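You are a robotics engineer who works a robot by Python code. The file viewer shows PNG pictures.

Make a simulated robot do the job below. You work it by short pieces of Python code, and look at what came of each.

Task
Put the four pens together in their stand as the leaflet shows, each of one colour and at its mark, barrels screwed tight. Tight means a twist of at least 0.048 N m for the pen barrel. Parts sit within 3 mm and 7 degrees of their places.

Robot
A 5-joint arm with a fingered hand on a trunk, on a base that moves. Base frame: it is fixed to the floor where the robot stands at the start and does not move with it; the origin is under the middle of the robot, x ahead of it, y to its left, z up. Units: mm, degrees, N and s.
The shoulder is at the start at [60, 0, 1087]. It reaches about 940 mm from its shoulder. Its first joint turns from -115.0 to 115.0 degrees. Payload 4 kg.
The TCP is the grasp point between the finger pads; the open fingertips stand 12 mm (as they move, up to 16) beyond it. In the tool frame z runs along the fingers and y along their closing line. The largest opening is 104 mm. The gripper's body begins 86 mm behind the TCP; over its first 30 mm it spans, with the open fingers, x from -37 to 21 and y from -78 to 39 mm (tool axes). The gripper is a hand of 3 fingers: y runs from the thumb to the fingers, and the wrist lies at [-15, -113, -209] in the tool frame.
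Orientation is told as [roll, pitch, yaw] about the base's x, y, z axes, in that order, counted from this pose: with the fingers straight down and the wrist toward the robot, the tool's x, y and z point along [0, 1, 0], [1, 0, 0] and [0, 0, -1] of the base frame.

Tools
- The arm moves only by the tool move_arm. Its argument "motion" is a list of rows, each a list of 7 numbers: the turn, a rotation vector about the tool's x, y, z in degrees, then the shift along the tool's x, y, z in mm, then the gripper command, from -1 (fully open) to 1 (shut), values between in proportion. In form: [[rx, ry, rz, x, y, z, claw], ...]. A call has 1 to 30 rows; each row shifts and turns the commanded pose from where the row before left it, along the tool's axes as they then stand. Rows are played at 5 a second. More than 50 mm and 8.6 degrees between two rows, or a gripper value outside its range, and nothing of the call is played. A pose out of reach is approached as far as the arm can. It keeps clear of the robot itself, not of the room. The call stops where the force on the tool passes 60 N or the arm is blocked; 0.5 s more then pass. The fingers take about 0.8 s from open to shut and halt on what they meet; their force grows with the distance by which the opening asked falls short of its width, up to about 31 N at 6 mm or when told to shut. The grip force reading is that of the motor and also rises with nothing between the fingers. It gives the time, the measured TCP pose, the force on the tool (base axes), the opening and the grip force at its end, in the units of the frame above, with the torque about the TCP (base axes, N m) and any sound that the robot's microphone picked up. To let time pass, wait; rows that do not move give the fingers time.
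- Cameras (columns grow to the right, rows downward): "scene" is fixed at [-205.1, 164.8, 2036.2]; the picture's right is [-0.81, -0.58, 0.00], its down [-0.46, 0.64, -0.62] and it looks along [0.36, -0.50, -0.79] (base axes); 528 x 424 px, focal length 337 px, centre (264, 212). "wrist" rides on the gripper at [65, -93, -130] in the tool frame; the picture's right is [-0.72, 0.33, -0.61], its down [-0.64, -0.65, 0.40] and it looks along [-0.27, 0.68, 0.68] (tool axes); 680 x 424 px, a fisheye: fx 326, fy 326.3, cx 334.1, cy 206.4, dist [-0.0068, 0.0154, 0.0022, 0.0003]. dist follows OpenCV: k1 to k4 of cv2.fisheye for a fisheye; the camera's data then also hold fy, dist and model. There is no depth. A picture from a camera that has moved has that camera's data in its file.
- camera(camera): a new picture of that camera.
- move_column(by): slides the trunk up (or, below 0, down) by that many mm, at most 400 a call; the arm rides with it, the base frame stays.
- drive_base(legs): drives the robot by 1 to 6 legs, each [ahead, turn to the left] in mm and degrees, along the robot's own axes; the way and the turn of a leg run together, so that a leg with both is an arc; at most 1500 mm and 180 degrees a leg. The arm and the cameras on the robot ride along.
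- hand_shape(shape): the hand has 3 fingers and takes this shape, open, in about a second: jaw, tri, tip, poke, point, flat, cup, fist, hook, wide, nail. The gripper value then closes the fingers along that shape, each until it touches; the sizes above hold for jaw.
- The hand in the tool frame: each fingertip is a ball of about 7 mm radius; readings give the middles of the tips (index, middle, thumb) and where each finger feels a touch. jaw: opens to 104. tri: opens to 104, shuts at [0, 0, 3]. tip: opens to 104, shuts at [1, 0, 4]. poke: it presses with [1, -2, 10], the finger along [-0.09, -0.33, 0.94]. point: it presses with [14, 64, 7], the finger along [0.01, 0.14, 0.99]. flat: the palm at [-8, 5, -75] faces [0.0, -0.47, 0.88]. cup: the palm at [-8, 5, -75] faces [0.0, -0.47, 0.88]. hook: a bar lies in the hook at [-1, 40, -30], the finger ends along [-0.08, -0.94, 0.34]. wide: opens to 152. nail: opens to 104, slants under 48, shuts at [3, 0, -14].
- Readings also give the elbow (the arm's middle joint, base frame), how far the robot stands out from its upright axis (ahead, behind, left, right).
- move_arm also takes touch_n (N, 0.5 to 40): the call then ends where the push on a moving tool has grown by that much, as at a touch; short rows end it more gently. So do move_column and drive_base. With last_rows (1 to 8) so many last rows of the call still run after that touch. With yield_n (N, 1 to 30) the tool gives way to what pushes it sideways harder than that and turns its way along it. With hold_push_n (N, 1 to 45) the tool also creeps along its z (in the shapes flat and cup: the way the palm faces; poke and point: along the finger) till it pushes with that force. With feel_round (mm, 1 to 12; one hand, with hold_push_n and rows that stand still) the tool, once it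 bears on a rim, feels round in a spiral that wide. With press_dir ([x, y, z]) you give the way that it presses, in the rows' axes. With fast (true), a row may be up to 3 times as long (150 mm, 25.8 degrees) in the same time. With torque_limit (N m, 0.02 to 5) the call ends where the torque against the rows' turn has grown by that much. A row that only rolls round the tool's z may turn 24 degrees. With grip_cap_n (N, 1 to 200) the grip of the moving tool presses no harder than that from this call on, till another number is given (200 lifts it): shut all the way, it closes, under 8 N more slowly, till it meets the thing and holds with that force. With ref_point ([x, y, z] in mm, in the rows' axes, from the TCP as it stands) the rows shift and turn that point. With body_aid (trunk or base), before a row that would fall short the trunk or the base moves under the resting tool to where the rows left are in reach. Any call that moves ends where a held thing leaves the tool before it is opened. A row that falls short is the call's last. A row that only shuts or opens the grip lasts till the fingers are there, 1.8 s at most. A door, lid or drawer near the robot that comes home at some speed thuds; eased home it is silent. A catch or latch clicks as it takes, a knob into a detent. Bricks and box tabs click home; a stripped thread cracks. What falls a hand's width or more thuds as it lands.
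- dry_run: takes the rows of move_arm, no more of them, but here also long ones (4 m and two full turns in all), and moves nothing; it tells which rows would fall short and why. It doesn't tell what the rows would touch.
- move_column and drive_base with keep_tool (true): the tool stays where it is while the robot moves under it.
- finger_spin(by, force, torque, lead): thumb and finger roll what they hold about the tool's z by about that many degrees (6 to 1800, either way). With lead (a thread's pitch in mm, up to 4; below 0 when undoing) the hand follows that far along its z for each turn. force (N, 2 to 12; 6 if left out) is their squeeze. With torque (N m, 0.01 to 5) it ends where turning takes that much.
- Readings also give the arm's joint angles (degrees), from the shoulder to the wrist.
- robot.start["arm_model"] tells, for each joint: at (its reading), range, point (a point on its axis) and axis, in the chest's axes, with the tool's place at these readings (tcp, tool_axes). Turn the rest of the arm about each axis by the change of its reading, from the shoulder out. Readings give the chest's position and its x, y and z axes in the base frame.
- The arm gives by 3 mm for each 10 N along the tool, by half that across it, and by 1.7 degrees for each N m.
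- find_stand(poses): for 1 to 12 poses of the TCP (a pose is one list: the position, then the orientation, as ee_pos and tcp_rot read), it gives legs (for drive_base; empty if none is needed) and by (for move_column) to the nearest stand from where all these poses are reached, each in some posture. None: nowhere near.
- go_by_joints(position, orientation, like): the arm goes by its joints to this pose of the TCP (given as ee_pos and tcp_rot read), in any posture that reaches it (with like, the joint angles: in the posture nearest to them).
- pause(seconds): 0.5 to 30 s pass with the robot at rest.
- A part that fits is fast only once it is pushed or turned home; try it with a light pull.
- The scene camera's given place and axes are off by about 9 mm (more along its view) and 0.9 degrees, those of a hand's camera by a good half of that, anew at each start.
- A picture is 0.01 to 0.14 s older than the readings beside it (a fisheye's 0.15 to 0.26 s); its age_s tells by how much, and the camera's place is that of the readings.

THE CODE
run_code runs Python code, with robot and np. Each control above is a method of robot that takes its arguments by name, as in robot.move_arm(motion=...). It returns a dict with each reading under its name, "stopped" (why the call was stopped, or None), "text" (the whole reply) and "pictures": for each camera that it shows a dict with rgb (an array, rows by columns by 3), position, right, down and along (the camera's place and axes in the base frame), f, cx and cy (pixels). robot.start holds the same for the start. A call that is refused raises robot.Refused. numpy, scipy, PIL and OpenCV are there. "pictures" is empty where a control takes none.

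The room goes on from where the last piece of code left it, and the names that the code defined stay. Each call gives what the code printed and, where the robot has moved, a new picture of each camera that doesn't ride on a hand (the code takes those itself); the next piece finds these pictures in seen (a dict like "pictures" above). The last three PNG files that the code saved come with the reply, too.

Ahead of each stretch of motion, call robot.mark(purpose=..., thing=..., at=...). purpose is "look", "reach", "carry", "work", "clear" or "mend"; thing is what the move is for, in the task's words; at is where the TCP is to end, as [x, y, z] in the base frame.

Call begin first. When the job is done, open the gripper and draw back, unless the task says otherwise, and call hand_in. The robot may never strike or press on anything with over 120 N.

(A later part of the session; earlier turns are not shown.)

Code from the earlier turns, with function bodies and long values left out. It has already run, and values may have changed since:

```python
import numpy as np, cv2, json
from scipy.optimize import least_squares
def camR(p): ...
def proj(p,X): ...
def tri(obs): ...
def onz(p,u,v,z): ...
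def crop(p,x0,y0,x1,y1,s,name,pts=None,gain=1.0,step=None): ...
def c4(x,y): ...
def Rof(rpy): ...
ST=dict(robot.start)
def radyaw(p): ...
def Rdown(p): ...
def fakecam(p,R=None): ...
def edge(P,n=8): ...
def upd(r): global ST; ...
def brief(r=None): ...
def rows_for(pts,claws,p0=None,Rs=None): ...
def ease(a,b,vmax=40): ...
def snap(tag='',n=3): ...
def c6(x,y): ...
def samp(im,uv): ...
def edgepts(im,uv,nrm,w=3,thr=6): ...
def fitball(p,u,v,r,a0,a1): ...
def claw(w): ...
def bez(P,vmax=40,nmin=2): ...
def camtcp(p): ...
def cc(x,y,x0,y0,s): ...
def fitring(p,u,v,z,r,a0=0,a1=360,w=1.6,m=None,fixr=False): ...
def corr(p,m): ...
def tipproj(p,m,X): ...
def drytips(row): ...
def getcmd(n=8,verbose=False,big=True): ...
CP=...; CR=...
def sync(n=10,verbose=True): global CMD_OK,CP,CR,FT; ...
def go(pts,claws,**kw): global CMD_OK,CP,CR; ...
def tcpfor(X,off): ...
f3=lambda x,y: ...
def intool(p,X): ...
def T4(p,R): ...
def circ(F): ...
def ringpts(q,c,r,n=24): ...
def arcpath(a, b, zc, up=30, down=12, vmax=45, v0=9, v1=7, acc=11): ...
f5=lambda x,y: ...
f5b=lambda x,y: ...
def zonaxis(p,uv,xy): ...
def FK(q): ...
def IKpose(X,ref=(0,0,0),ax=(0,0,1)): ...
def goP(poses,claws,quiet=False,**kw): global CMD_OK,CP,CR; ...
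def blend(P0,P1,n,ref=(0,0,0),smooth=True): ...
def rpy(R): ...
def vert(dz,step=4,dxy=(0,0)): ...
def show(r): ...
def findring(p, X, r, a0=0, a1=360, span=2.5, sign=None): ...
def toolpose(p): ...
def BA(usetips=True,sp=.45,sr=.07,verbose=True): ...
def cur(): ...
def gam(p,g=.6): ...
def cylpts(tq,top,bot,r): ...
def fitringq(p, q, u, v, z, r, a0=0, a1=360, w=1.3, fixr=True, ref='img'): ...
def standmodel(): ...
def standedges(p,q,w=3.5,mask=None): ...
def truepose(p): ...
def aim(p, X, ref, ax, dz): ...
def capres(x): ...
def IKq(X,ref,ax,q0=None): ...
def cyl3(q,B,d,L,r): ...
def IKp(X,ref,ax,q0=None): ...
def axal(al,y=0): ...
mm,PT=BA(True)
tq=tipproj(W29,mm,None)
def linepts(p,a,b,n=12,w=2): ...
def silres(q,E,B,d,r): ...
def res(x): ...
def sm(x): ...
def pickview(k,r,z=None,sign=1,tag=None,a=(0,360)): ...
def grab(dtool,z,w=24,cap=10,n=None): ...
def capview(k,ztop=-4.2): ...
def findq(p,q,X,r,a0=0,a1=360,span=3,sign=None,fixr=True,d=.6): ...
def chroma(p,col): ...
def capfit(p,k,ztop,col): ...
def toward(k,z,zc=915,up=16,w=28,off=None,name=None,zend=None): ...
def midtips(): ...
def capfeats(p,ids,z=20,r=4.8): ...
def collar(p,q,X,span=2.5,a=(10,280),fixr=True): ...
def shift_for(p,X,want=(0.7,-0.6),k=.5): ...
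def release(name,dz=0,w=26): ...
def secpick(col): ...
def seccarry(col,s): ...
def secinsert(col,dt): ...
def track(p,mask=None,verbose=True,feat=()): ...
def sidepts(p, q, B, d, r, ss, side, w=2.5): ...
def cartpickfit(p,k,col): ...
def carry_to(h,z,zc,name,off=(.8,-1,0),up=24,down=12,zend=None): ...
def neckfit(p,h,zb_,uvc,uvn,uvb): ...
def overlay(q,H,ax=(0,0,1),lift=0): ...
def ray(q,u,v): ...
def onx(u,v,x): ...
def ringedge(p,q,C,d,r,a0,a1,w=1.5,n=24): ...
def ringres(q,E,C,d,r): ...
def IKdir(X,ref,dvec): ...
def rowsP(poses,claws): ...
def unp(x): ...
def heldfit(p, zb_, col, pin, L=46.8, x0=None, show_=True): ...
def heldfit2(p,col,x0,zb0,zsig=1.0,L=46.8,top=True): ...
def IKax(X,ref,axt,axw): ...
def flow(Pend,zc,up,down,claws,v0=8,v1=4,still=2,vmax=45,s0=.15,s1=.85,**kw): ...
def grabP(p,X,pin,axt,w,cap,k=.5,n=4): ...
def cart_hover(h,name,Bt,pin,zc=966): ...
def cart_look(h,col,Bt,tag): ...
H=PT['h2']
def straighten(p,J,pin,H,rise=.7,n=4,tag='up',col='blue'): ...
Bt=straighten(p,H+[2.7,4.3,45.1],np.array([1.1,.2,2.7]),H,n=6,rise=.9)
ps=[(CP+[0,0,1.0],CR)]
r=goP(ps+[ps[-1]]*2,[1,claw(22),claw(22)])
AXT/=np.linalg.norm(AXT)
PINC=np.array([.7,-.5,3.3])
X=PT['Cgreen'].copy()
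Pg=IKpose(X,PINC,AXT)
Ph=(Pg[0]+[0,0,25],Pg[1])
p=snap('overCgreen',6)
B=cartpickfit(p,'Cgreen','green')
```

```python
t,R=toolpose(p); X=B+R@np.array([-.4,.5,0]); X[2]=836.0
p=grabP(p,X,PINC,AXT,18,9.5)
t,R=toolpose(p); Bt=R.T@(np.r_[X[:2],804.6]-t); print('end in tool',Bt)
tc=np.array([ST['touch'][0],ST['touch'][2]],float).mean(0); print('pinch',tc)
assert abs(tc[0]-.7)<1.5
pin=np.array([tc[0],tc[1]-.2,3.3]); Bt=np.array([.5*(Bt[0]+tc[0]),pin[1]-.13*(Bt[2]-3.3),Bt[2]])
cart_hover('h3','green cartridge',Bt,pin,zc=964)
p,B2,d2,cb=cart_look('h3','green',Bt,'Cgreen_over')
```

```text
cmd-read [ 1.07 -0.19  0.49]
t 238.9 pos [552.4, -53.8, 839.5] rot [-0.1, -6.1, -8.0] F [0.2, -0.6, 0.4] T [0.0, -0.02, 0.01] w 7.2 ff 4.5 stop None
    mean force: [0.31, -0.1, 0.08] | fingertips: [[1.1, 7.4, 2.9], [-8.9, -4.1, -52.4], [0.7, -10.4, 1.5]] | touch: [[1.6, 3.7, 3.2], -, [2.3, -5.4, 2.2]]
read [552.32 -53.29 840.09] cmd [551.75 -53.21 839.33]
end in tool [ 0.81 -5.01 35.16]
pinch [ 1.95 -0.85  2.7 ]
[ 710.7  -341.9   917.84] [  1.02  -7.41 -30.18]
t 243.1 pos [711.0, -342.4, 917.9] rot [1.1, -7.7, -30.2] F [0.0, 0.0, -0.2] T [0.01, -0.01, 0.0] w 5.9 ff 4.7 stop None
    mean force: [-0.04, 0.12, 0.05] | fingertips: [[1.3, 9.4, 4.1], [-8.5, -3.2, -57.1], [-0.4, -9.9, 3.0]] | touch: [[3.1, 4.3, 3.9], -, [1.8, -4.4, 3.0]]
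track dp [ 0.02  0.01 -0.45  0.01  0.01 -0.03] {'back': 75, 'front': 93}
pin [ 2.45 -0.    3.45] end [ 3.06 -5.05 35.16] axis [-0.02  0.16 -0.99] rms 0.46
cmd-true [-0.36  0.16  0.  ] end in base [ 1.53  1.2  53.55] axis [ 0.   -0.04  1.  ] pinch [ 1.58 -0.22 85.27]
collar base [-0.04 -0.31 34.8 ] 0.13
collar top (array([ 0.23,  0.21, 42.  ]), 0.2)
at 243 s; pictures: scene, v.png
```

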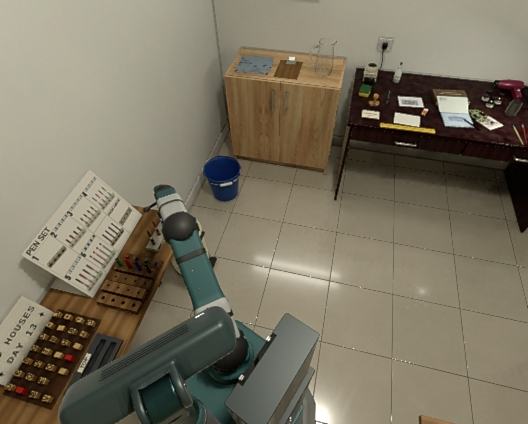

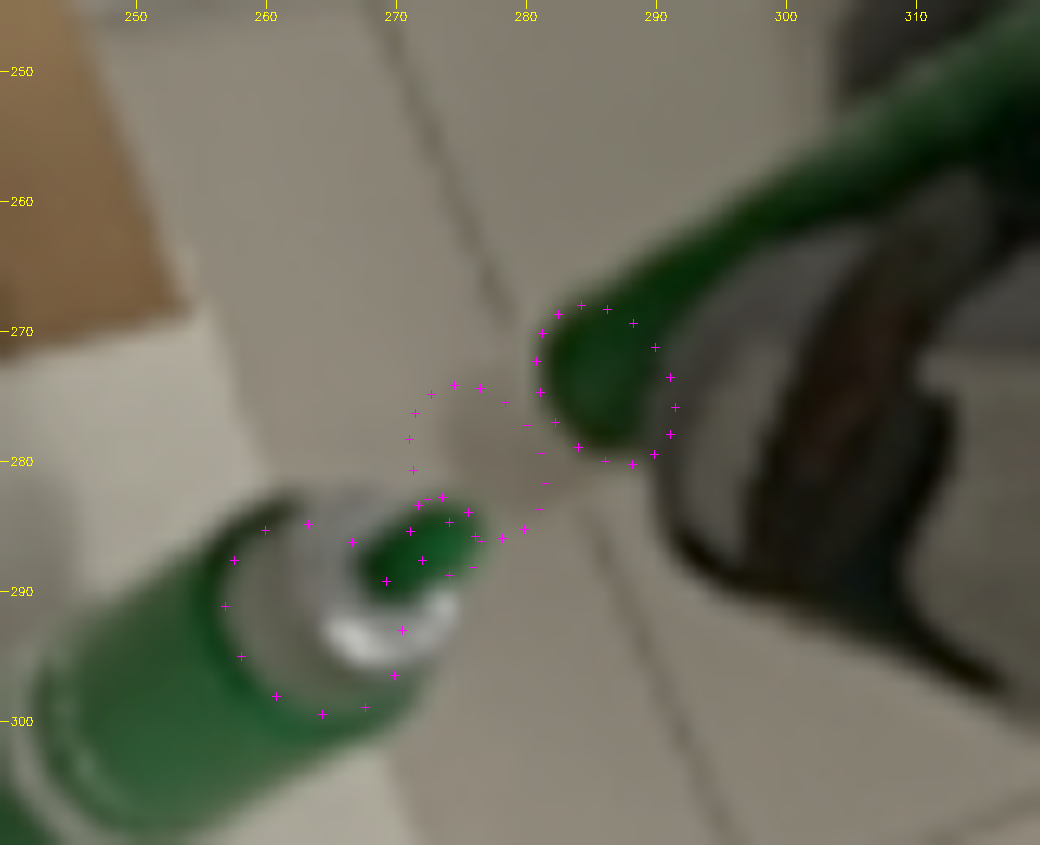

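```python
H=PT['h3']; t,R=truepose(p)
Bt=B2+R.T@np.array([.6,-.1,0]); pin=np.array([2.6,0,3.4]); e=CP-t
robot.mark(purpose='work',thing='green cartridge',at=[709.,-343.,906.])
Pu=IKpose(np.r_[cb[:2]+.6*e[:2],H[2]+51.0],Bt,Bt-pin); print(Pu[0],rpy(Pu[1]),'end moves',Pu[0]+Pu[1]@Bt-CP-CR@Bt)
ps=blend((CP,CR),Pu,3,ref=Bt)
r=goP(ps+[Pu]*2,1); show(r)
p,B2,d2,cb=cart_look('h3','green',Bt,'Cgreen_over2')
```

```text
[ 709.32 -342.09  915.41] [ -1.22  -8.02 -27.54] end moves [-1.82 -1.5  -2.55]
t 244.2 pos [708.6, -340.7, 914.6] rot [-1.1, -8.1, -27.7] F [-0.8, 0.2, -0.7] T [-0.03, -0.02, 0.01] w 5.9 ff 3.9 stop None
    mean force: [0.07, -0.28, 0.74] | fingertips: [[1.3, 9.4, 4.1], [-8.5, -3.2, -57.1], [-0.4, -9.9, 3.0]] | touch: [[2.8, 4.5, 4.2], -, [1.9, -3.4, 3.6]]
track dp [ 0.92  0.36 -0.85 -0.   -0.01  0.04] {'back': 69, 'front': 93}
pin [2.35 0.3  3.9 ] end [ 2.9  -5.03 35.24] axis [-0.02  0.17 -0.99] rms 0.48
cmd-true [-0.25 -1.66  1.08] end in base [-0.58  1.42 49.85] axis [ 0.02 -0.01  1.  ] pinch [ 0.18  1.04 81.68]
collar base [ 0.44 -0.42 34.8 ] 0.13
collar top (array([ 0.91,  0.47, 42.  ]), 0.18)
at 244 s; pictures: scene, v.png
```

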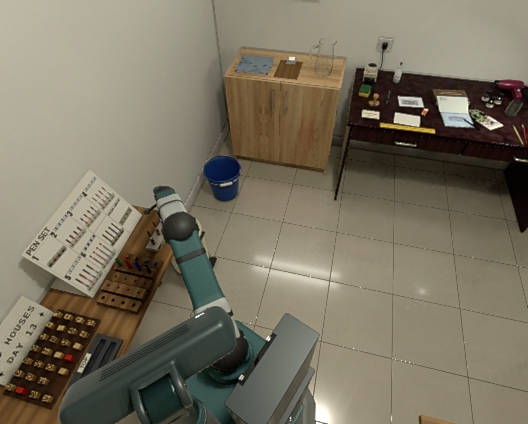

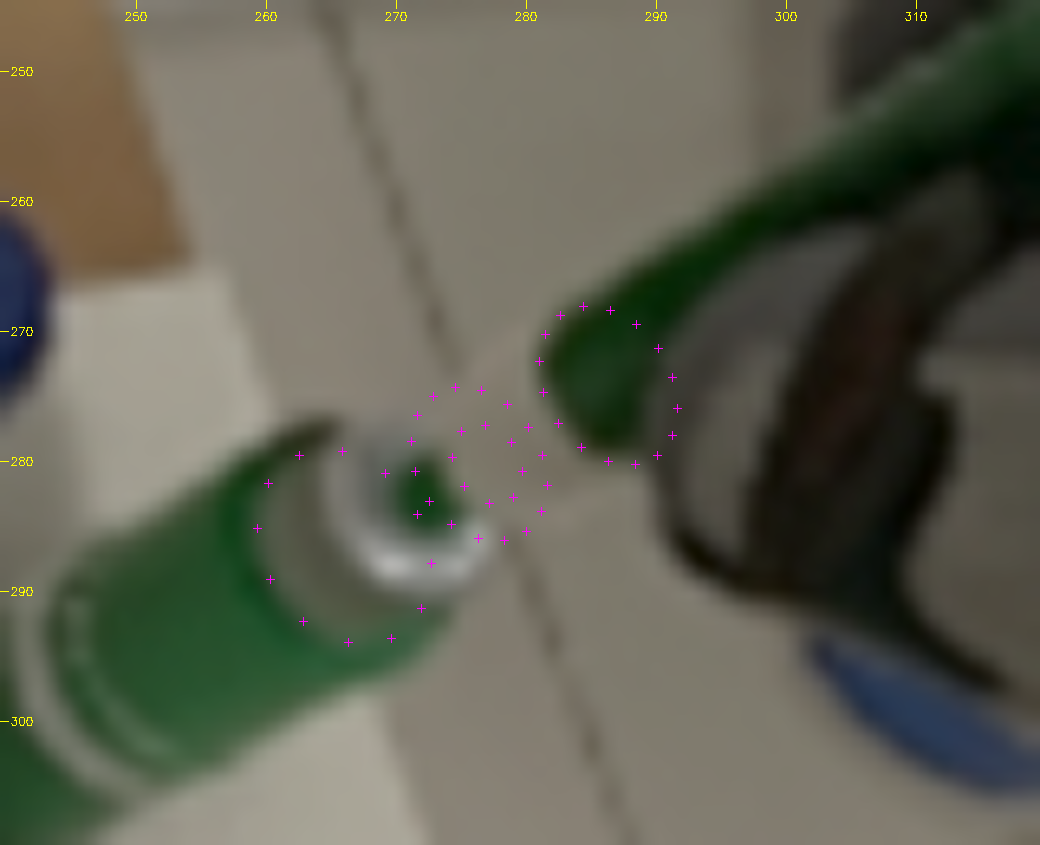

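```python
ps=vert(-6,1.0,dxy=(.25,.4))
r=goP(ps+[ps[-1]]*2,1,touch_n=2.5); show(r)
p,B2,d2,cb=cart_look('h3','green',Bt,'Cgreen_touch')
```

```text
t 246.1 pos [709.3, -341.2, 911.7] rot [-1.1, -8.1, -27.7] F [0.5, 0.4, 1.0] T [0.0, -0.01, 0.01] w 4.3 ff 7.2 stop stopped in row 7: the force on the tool changed by as much as was asked; the commanded pose now lies on the row's line, as far along as the tool got
    fingertips: [[1.0, 8.2, 4.7], [-7.9, -1.9, -58.3], [1.7, -10.5, 3.2]] | touch: [[2.7, 3.7, 4.0], -, [2.5, -4.3, 3.1]] | stopped in row 7: the force on the tool changed by as much as was asked; the commanded pose now lies on the row's line, as far along as the tool got
track dp [ 0.66  0.25 -0.44  0.01 -0.   -0.  ] {'back': 67, 'front': 93}
pin [ 2.6  -0.58  3.55] end [ 0.86 -7.72 35.25] axis [ 0.06  0.22 -0.97] rms 0.88
cmd-true [ 0.09 -1.   -1.73] end in base [-3.97  0.59 46.32] axis [0.11 0.03 0.99] pinch [-0.59  1.49 77.97]
collar base [ 1.38 -2.46 34.8 ] 0.22
collar top (array([ 0.73, -3.84, 42.  ]), 0.12)
at 246 s; pictures: scene, v.png
```

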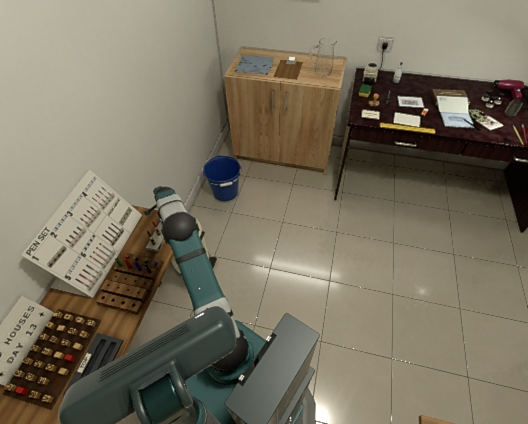

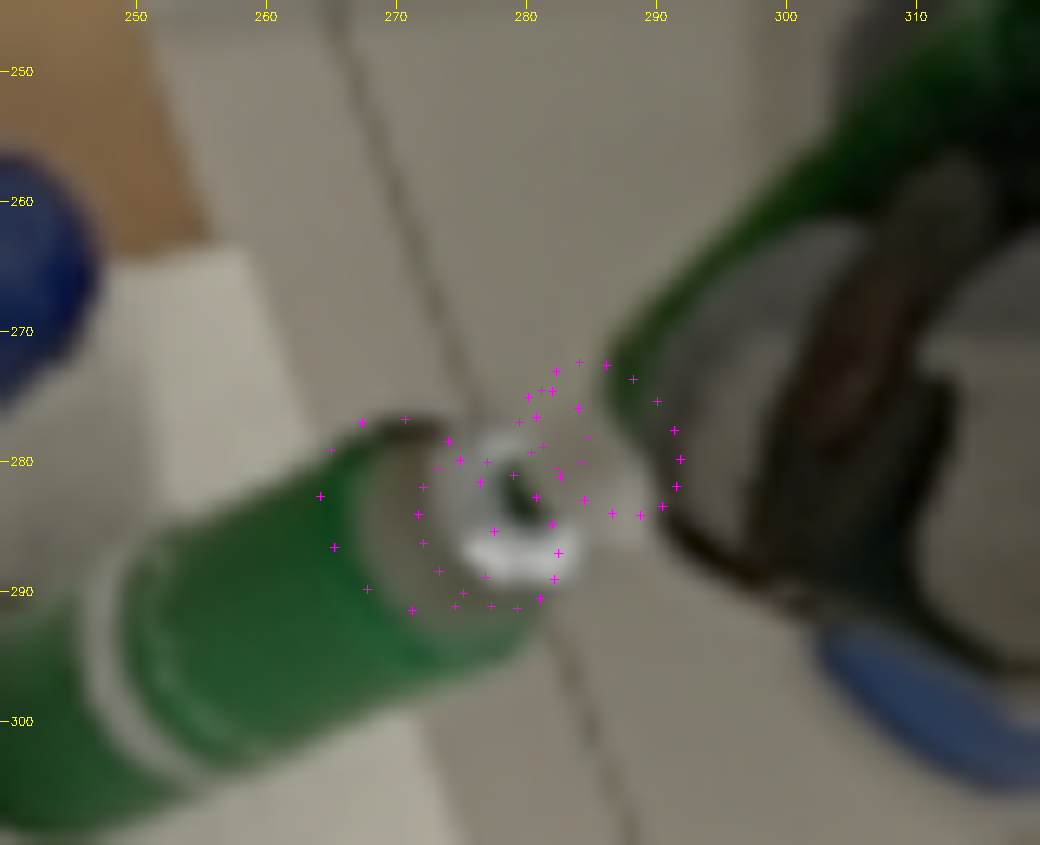

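```python
q=corr(p,mm)
a=fitringq(p,q,274.3,285.7,H[2]+34.8,5.1,60,230); b=fitringq(p,q,279,283.3,H[2]+42,5.0,60,200)
print(a['c']-H,a['sd'],b['c']-H,b['sd'])
t,R=truepose(p); print('pinch',t+R@np.array([2.6,-.7,3.6])-H)
crop(gam(p,.8),262,262,302,298,24,'v.png',pts=np.vstack([ringpts(q,a['c'],5.1,12),ringpts(q,b['c'],5,12)]))
crop(gam(p,.6),240,225,350,310,9,'v2.png')
```

```text
[ 0.54 -4.34 34.8 ] 0.21 [ 0.73 -3.82 42.  ] 0.13
pinch [-0.68  1.5  78.6 ]
at 246 s; pictures: v.png, v2.png
```

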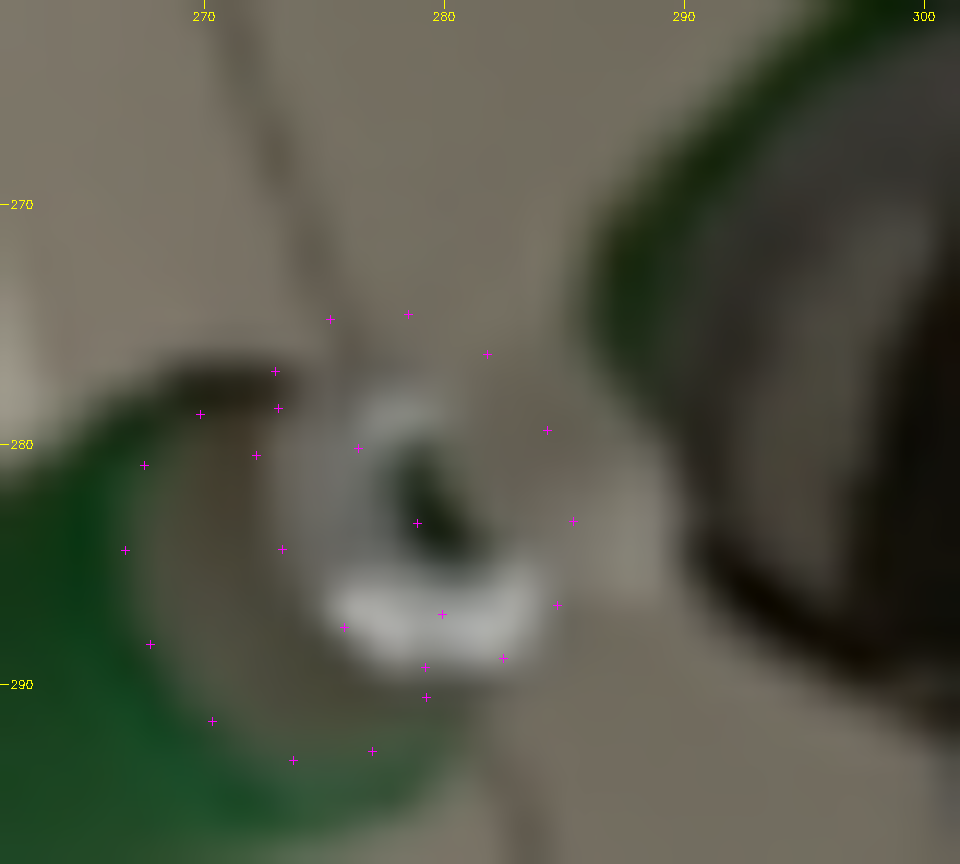

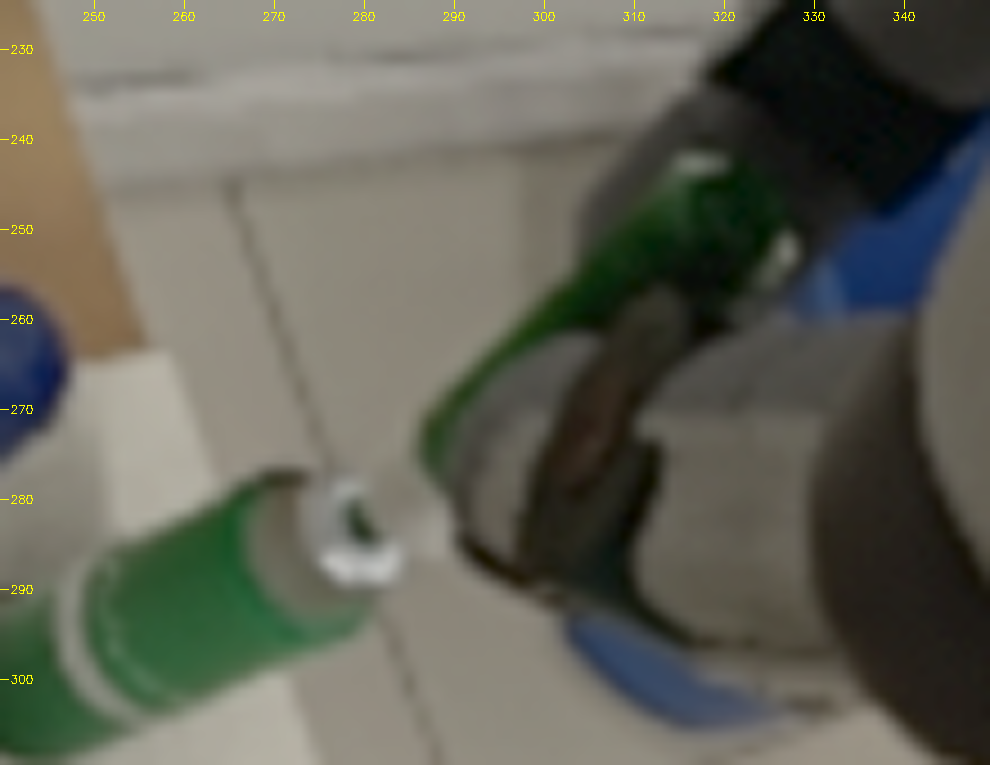

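```python
Bt=straighten(p,H+[.65,-4.9,47.2],np.array([2.5,-.7,3.6]),H+[.3,-.2,0],n=7,rise=.2)
def joint_look(h,col,tag,zj,guess=(0,0),span=3):
    H=PT[h]; p=snap(tag,8); track(p); q=corr(p,mm); t,R=truepose(p)
    sg={'red':(0,-1,-1),'blue':(-1,-1,0),'green':(-1,0,-1),'black':(-1,-1,-1)}[col]
    a=findq(p,q,H+[*guess,34.8],5.1,60,230,span=span,sign=sg); tc=np.array([ST['touch'][0],ST['touch'][2]],float).mean(0)
    print('cmd-true',CP-t,'collar base',a['c']-H,a.get('sd'),'touch mid',tc,'pinch',t+R@tc-H)
    crop(gam(p,.7),240,245,320,310,13,'v.png',pts=np.vstack([ringpts(q,a['c'],5.1,12),ringpts(q,H,7,12)]))
    return p,a['c']
p,cb=joint_look('h3','green','Cgreen_up',47)
```

```text
cmd [ 709.61 -340.98  911.16] [ -1.04  -8.13 -27.63] tips [  0.96   8.06   3.87  -7.92  -1.93 -58.15   0.85 -10.07   2.99] rms 0.26
in tool [-1.86 -1.03 35.36] [ 0.14  0.01 -0.99] base [-0.04  0.2   0.98]
cmd-true [ 0.15 -0.28  0.01]
[ 710.17 -342.9   911.54] [  7.81  -0.59 -39.69] pinch moves [ 0.96 -1.46  0.85]
t 248.0 pos [709.7, -343.3, 912.1] rot [7.8, -0.5, -39.8] F [0.2, 0.1, 0.5] T [-0.01, -0.02, 0.04] w 4.4 ff 4.2 stop None
    mean force: [0.47, -0.3, 0.62] | fingertips: [[1.8, 7.6, 4.1], [-7.6, -2.3, -55.8], [1.7, -10.5, 3.2]] | touch: [[2.3, 2.7, 3.6], -, [3.3, -4.1, 2.7]]
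track dp [-0.4   0.52 -0.42  0.02  0.01  0.  ] {'back': 98, 'front': 69, 'left': 5}
cmd-true [ 0.54 -0.25 -0.29] collar base [-0.77  0.11 34.8 ] 0.13 touch mid [ 2.8  -0.7   3.15] pinch [-0.01  0.1  80.25]
at 248 s; pictures: scene, v.png
```

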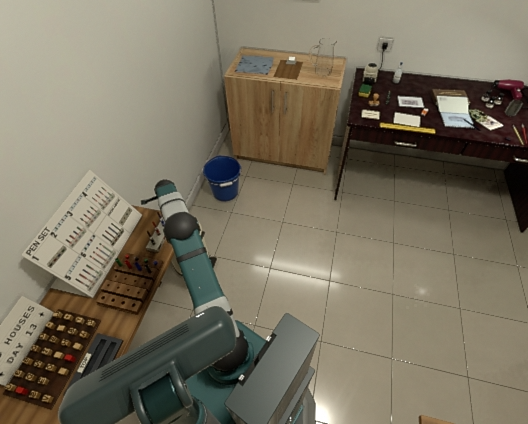

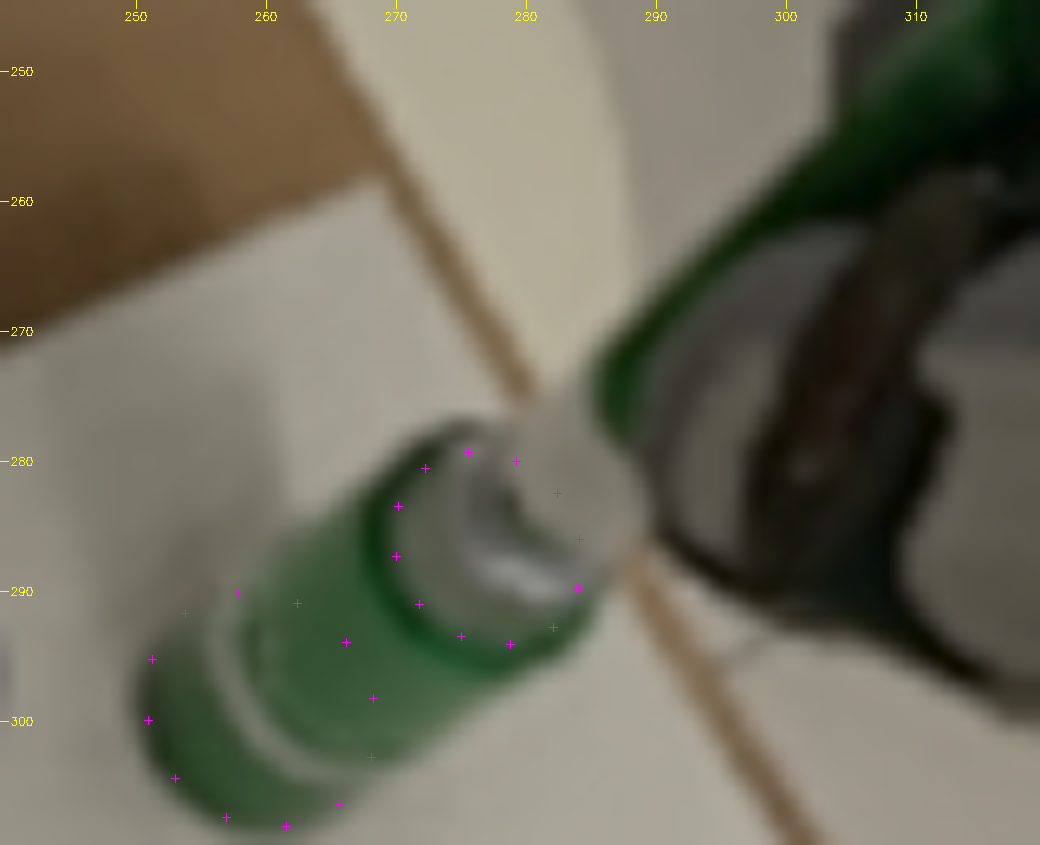

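```python
ps=[(CP+[-.7,0,-.4],CR)]; ps+=[(ps[0][0]+[0,0,-1.0*i],CR) for i in range(1,6)]
r=goP(ps+[ps[-1]]*2,1,touch_n=3,grip_cap_n=10); show(r)
p,cb=joint_look('h3','green','Cgreen_push',47,span=4.5)
```

```text
t 249.6 pos [710.1, -343.7, 910.5] rot [7.8, -0.5, -39.6] F [0.2, 0.8, 2.5] T [0.06, 0.0, 0.01] w 5.4 ff 8.9 stop stopped in row 5: the force on the tool changed by as much as was asked; the commanded pose now lies on the row's line, as far along as the tool got
    fingertips: [[1.8, 6.6, 3.1], [-7.9, -1.8, -58.1], [1.7, -10.5, 3.2]] | touch: [[3.1, 2.8, 2.7], -, [1.8, -4.3, 2.7]] | stopped in row 5: the force on the tool changed by as much as was asked; the commanded pose now lies on the row's line, as far along as the tool got
track dp [-0.36  0.57  0.    0.03  0.01 -0.06] {'back': 98, 'front': 68, 'left': 6}
cmd-true [-0.07 -0.34 -4.24] collar base [-0.29  1.69 34.8 ] 0.13 touch mid [ 2.45 -0.75  2.7 ] pinch [-0.41 -0.09 79.2 ]
at 250 s; pictures: scene, v.png
```

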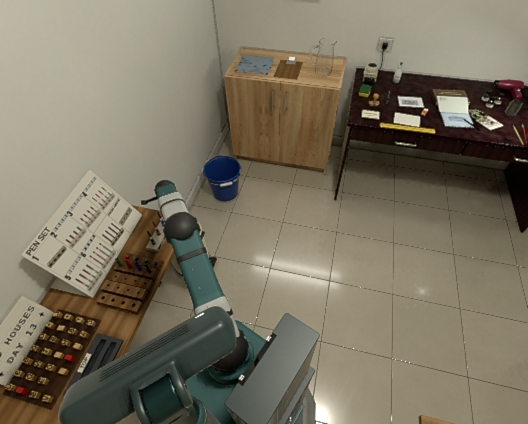

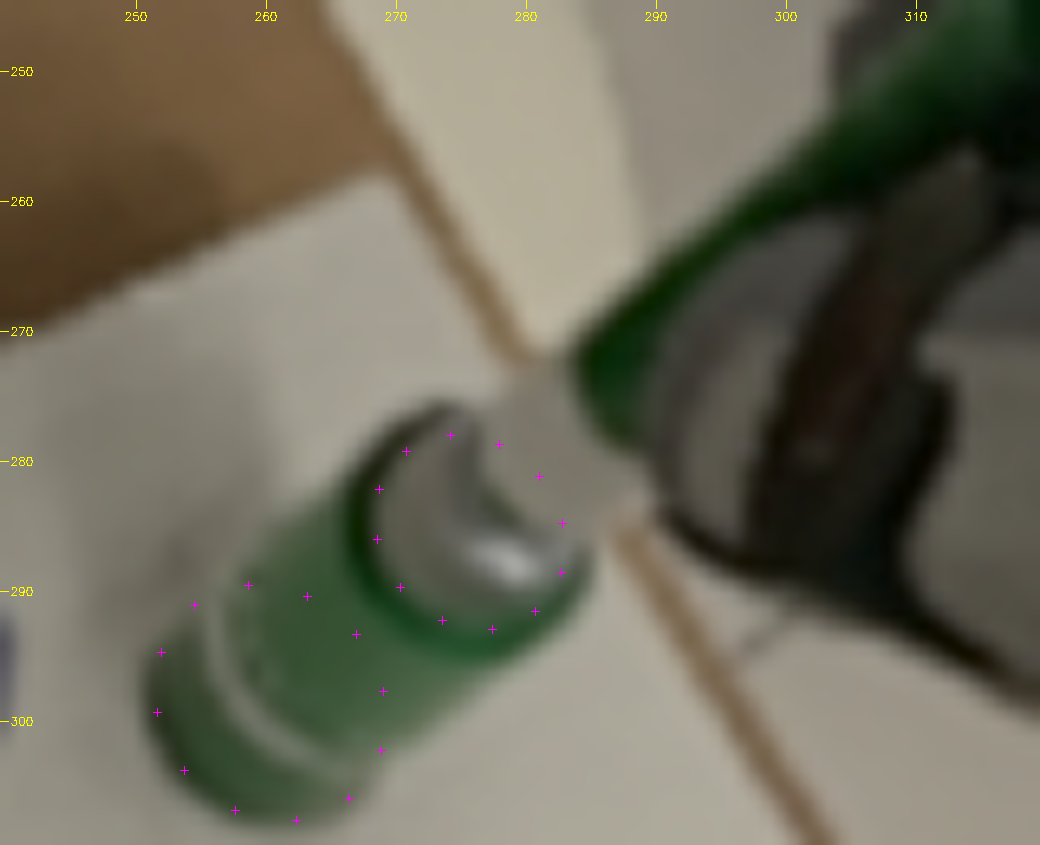

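```python
Bt=straighten(p,H+[-.3,2.2,47.0],np.array([2.5,-1.0,2.9]),H+[-.3,0,0],n=3,rise=.2)
p,cb=joint_look('h3','green','Cgreen_up2',47,span=3)
```

```text
cmd [ 709.57 -342.91  910.4 ] [  7.83  -0.59 -39.69] tips [  1.97   7.04   3.16  -8.26  -2.12 -57.94   0.84 -10.13   2.9 ] rms 0.23
in tool [-0.14 -2.46 34.83] [ 0.08  0.05 -1.  ] base [-0.01 -0.06  1.  ]
cmd-true [ 0.02 -0.37  0.01]
[ 710.02 -342.78  910.85] [  4.73  -2.61 -35.27] pinch moves [0.22 0.04 0.27]
t 250.6 pos [711.7, -343.3, 911.1] rot [4.9, -2.6, -35.5] F [0.4, 0.3, 1.5] T [-0.03, 0.02, 0.02] w 4.3 ff 4.6 stop None
    mean force: [0.45, 0.25, 1.41] | fingertips: [[0.9, 8.3, 4.1], [-8.1, -2.4, -55.8], [1.7, -10.5, 3.2]] | touch: [[1.5, 3.5, 4.3], -, [2.5, -3.4, 3.2]]
track dp [-0.85 -0.27  0.33  0.02  0.01 -0.02] {'back': 97, 'front': 81, 'left': 10}
cmd-true [-0.66  0.16 -0.16] collar base [ 0.57  1.01 34.8 ] 0.11 touch mid [2.   0.05 3.75] pinch [ 1.03 -1.32 78.62]
at 251 s; pictures: scene, v.png
```

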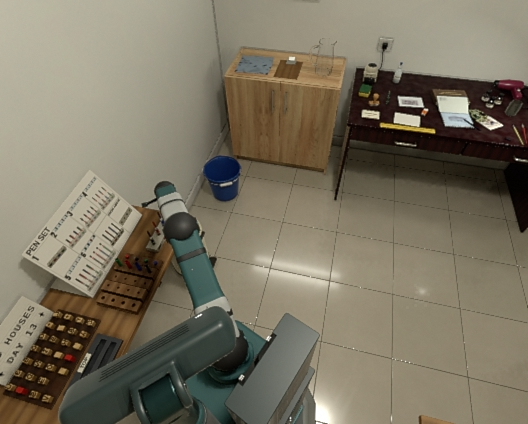

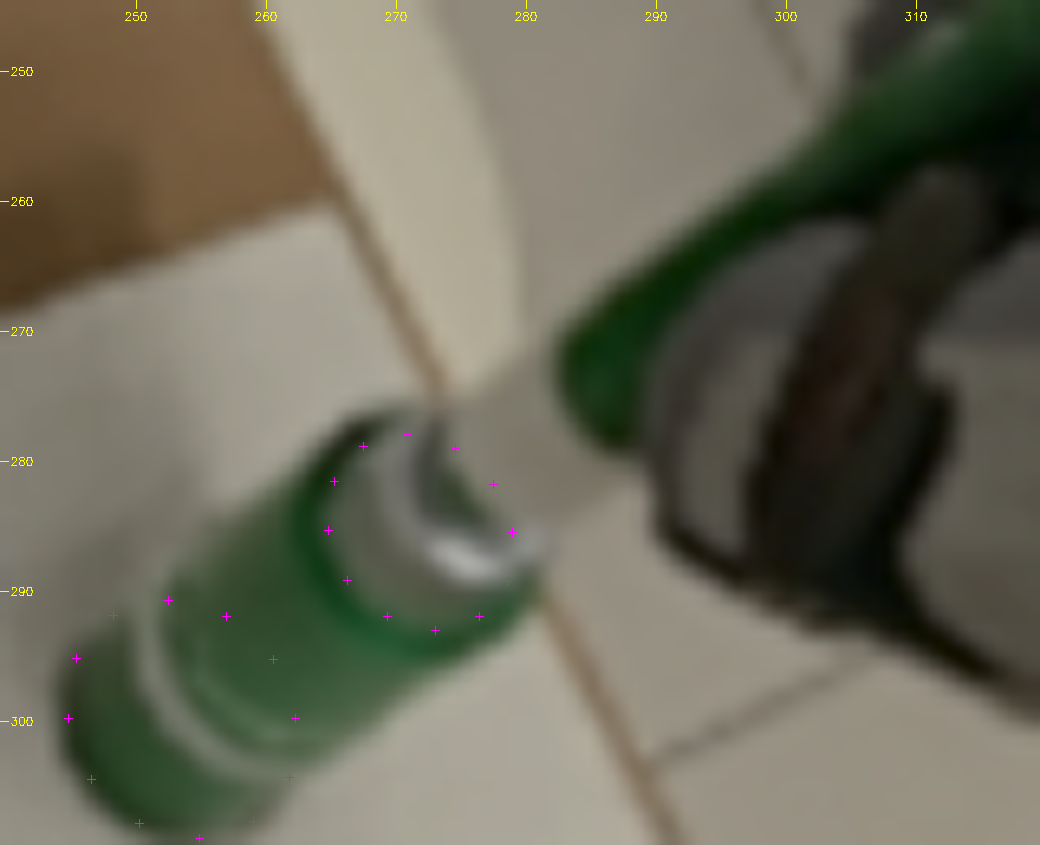

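```python
t,R=truepose(p); J=H+[.7,1.3,47.0]; pin=np.array([2.4,-.7,3.3]); Bt=R.T@(J-t); dt=pin-Bt; dt/=np.linalg.norm(dt); print(Bt,R@dt)
Jc=CP+CR@Bt; e=Jc-J
want=np.array([.004,.008,1.]); want/=np.linalg.norm(want)
Pu=IKax(Jc-.6*e*[1,1,0]+[0,0,-.3],Bt,dt,want); print(Pu[0],rpy(Pu[1]),'pinch moves',Pu[0]+Pu[1]@pin-CP-CR@pin)
ps=blend((CP,CR),Pu,3,ref=Bt)+[(Pu[0]+[0,0,-1.2*i],Pu[1]) for i in range(1,10)]
r=goP(ps+[ps[-1]]*2,1,touch_n=6.5); show(r)
p,cb=joint_look('h3','green','Cgreen_press',45,span=4.5)
```

```text
[ 1.24 -3.16 35.31] [-0.   -0.06  1.  ]
[ 710.82 -340.64  910.76] [  1.57  -4.43 -30.85] pinch moves [ 0.6   2.01 -0.25]
t 253.5 pos [711.4, -340.7, 908.1] rot [1.5, -4.6, -30.7] F [-0.7, 0.8, 2.8] T [0.0, 0.03, 0.0] w 4.3 ff 10.3 stop stopped in row 12: the force on the tool changed by as much as was asked; the commanded pose now lies on the row's line, as far along as the tool got
    fingertips: [[1.4, 7.0, 2.9], [-7.4, -2.0, -58.5], [1.4, -9.2, 2.2]] | touch: [[1.9, 3.4, 3.8], -, [1.8, -3.9, 2.4]] | stopped in row 12: the force on the tool changed by as much as was asked; the commanded pose now lies on the row's line, as far along as the tool got
track dp [ 0.25  0.1  -0.08  0.02  0.01 -0.  ] {'back': 86, 'front': 95}
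cmd-true [-1.14  0.31 -7.83] collar base [ 3.97  4.45 34.8 ] 0.12 touch mid [ 1.85 -0.25  3.1 ] pinch [ 1.77  0.57 75.89]
at 254 s; pictures: scene, v.png
```

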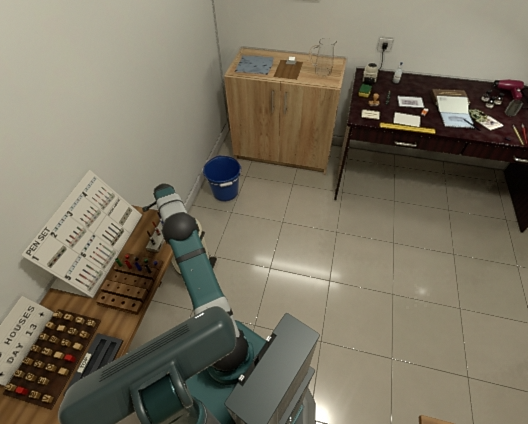

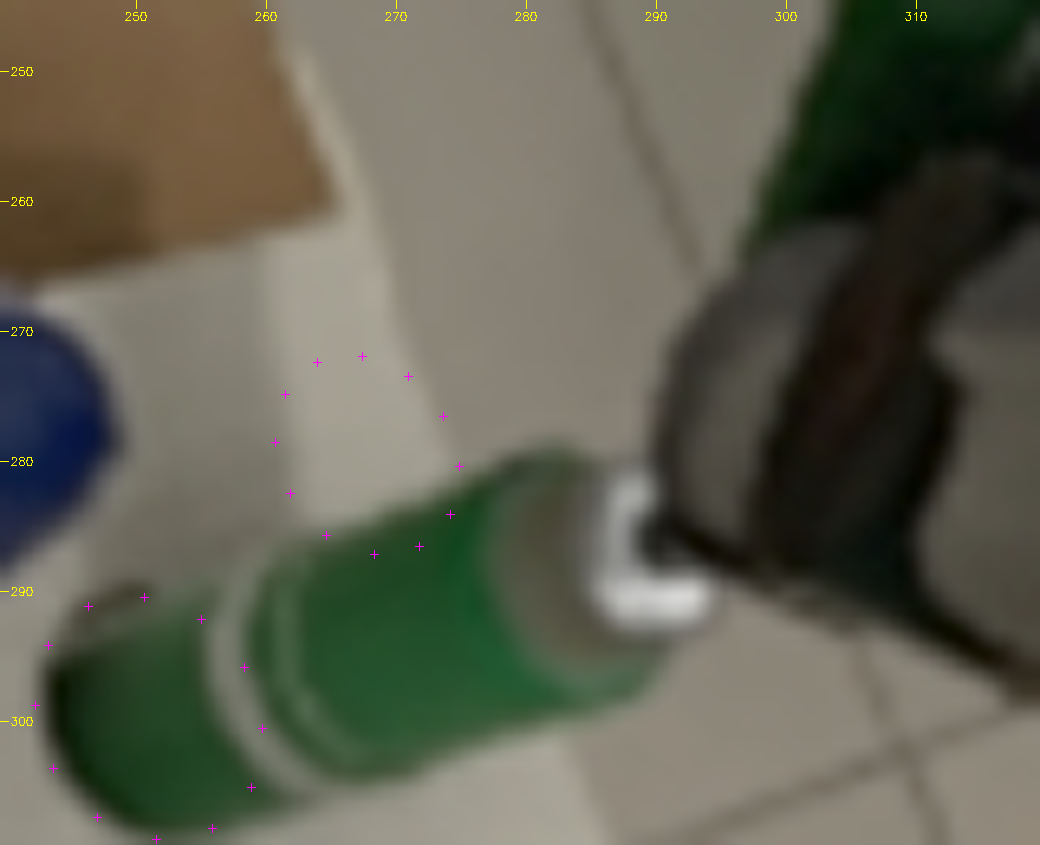

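```python
q=corr(p,mm); t,R=truepose(p)
def penfit(p,q,H,x0,piv=-8.):
    x=np.array(x0,float)
    def unp(x): d=np.r_[x[:2],1]; d/=np.linalg.norm(d); return H+[0,0,piv]-d*piv+[0,0,3*np.hypot(*x[:2])],d
    for it in range(3):
        O,d=unp(x); Ea=ringedge(p,q,O+34.8*d,d,5.1,70,230,w=1.8 if it else 3); Eb=ringedge(p,q,O+20*d,d,6.9,90,220,w=1.2)
        f=least_squares(lambda x:np.r_[ringres(q,Ea,unp(x)[0]+34.8*unp(x)[1],unp(x)[1],5.1)],x,loss='soft_l1',f_scale=.2); x=f.x
    O,d=unp(x); return O,d,Ea
a=fitringq(p,q,284.5,288,H[2]+34.5,5.1,60,230); print(a['c']-H,a['sd'])
O,d,Ea=penfit(p,q,H,(a['c']-H)[:2]/42.5); print(O-H,d,np.degrees(np.arccos(d[2])))
J=O+47.5*d; pin=np.array([1.9,-.6,2.9]); Pn=t+R@pin; print('joint',J-H,'pinch',Pn-H,'dist',np.linalg.norm(Pn-J),'cart axis',(Pn-J)/np.linalg.norm(Pn-J))
dc=(Pn-J)/np.linalg.norm(Pn-J)
crop(gam(p,.6),235,215,345,315,9,'v.png',pts=np.vstack([cyl3(q,O,d,20,7),cyl3(q,O+34.8*d,d,7.2,5.05),cyl3(q,J,dc,46.8,3.85)]))
```

```text
[-0.12 -6.88 34.5 ] 0.19
[-0.12 -1.16  0.36] [-0.02 -0.15  0.99] 8.399570310431958
joint [-0.87 -8.06 47.35] pinch [ 1.47  0.8  76.06] dist 30.13949104982207 cart axis [0.08 0.29 0.95]
at 254 s; pictures: v.png
```

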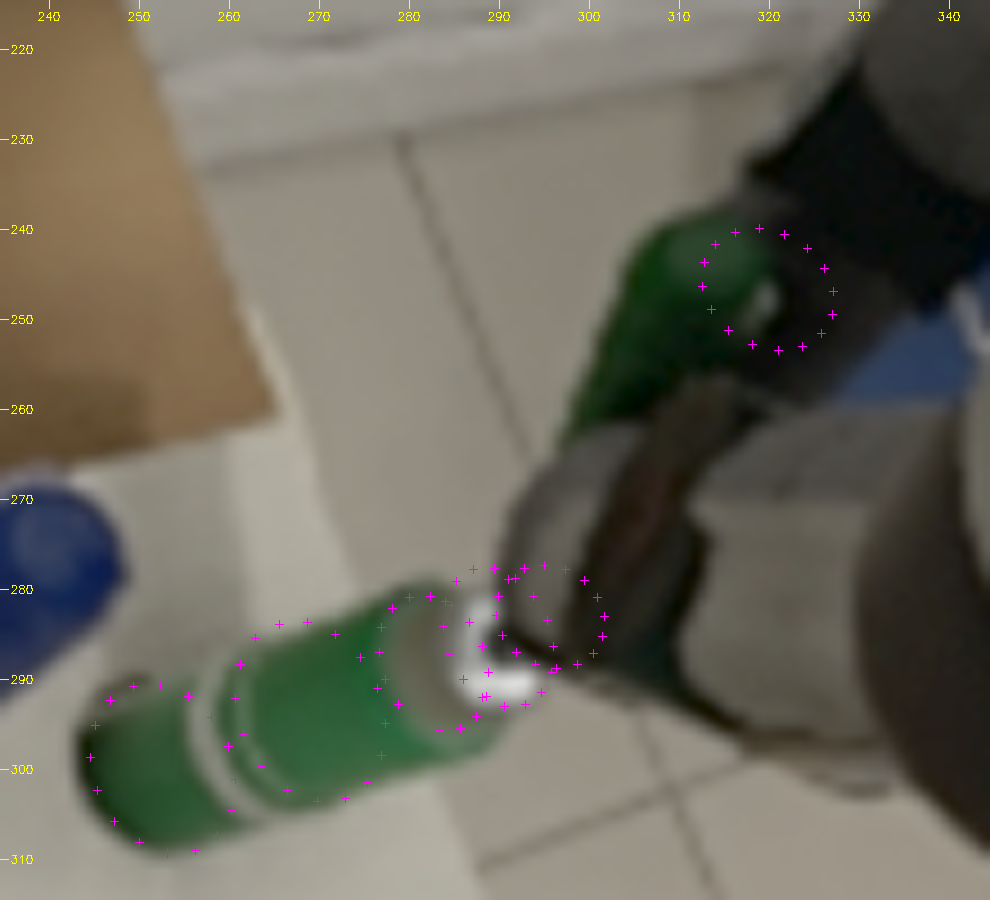

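```python
pc=chroma(p,'green')
for La in (13.5,14.9,16.5):
    x=np.array([.45,0.,1.9,-.6])
    def unp(x):
        d=np.r_[x[:2],-1]; d/=np.linalg.norm(d); return np.r_[x[2:4],2.9],d
    for it in range(3):
        Pn_,d_=unp(x); S=sidepts(p,tq,Pn_,d_,3.85,np.arange(-3,12,1.),1,w=3); Et=ringedge(pc,tq,Pn_+La*d_,d_,3.7,200,380,w=3)
        f=least_squares(lambda x:np.r_[silres(tq,S,*unp(x),3.85)/.4,ringres(tq,Et,unp(x)[0]+La*unp(x)[1],unp(x)[1],3.75)/.5,(x[2:]-[1.9,-.6])/.25],x,loss='soft_l1'); x=f.x
    Pn_,d_=unp(x); En=Pn_-(46.8-La)*d_; print(La,x,np.std(f.fun).round(2),'end base',t+R@En-H,'axis',R@d_)
    if La==14.9: crop(gam(p,.55),275,225,335,300,13,'v.png',pts=np.vstack([S,Et,cyl3(tq,En,d_,46.8,3.85)]))
crop(gam(p,.55),275,225,335,300,13,'v2.png')
```

```text
13.5 [ 0.71  0.18  1.79 -0.35] 0.91 end base [ -9.99 -13.78  48.37] axis [0.35 0.43 0.83]
14.9 [ 0.63  0.06  2.07 -0.61] 0.95 end base [ -6.1  -13.43  48.64] axis [0.24 0.45 0.86]
16.5 [ 0.59 -0.05  2.16 -0.65] 1.07 end base [ -2.91 -13.42  49.82] axis [0.15 0.48 0.87]
at 254 s; pictures: v.png, v2.png
```

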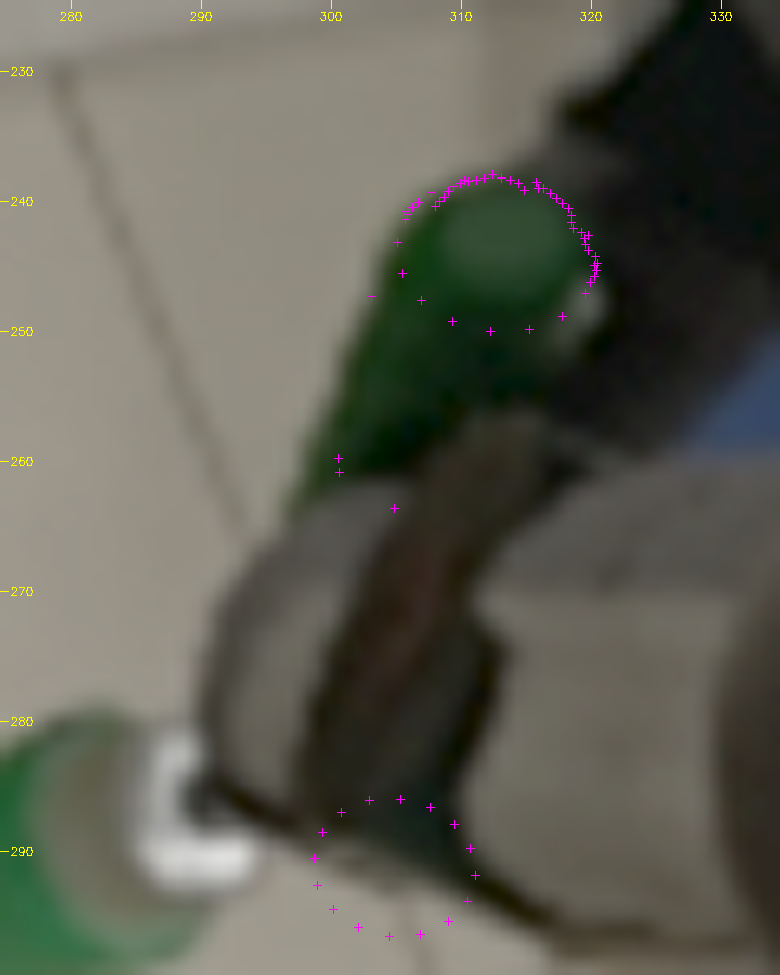

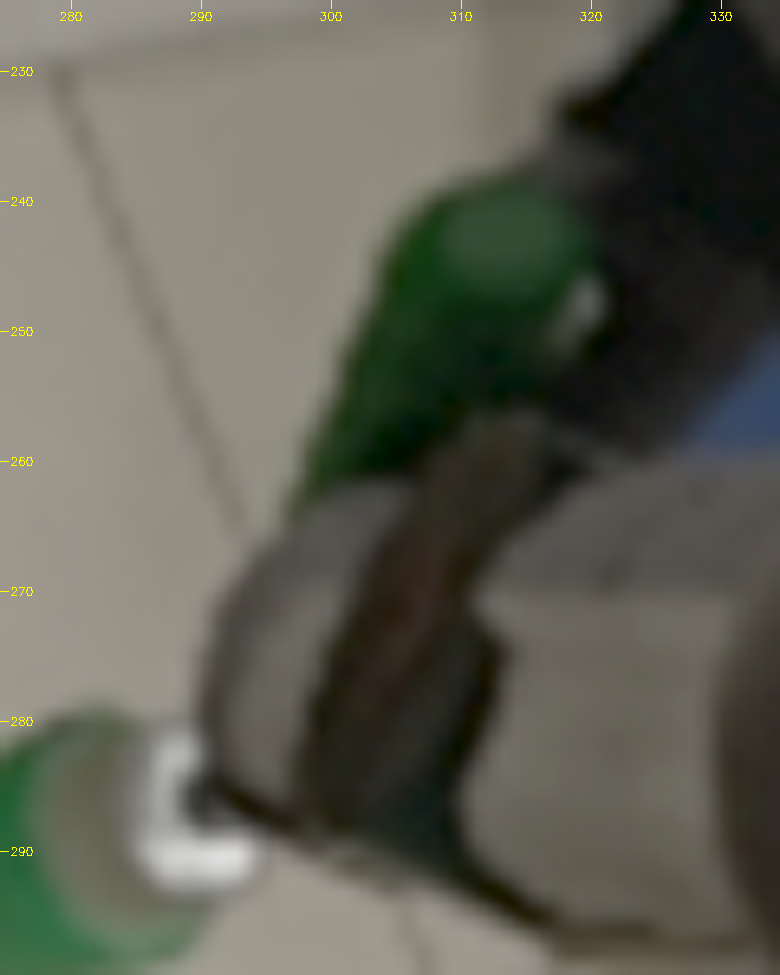

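```python
uv=np.array([[303.5,246]])+np.linspace(0,1,14)[:,None]*np.array([-7,18.]); nr=np.tile([-.935,-.355],(14,1))
S=edgepts(p['rgb'],uv,nr,2,2)[0]
for La in (13.5,14.9,16.5):
    x=np.array([.45,0.,1.9,-.6])
    f=least_squares(lambda x:np.r_[silres(tq,S,*unp(x),3.85)/.3,ringres(tq,Et,unp(x)[0]+La*unp(x)[1],unp(x)[1],3.75)/.6,(x[2:]-[1.9,-.6])/.35],x,loss='soft_l1'); x=f.x
    Pn_,d_=unp(x); En=Pn_-(46.8-La)*d_; print(La,x,np.std(f.fun).round(2),'end base',t+R@En-H,'axis',R@d_)
    if La==14.9: crop(gam(p,.55),275,225,335,300,13,'v.png',pts=np.vstack([S,cyl3(tq,En,d_,46.8,3.85)]))
```

```text
13.5 [ 0.41  0.06  4.72 -0.55] 1.19 end base [-2.6  -7.25 45.01] axis [0.17 0.31 0.93]
14.9 [ 0.41 -0.03  4.72 -0.59] 1.18 end base [ 0.07 -8.15 46.47] axis [0.09 0.36 0.93]
16.5 [ 0.4  -0.11  4.72 -0.61] 1.17 end base [ 2.2  -8.59 48.25] axis [0.02 0.39 0.92]
at 254 s; pictures: v.png
```

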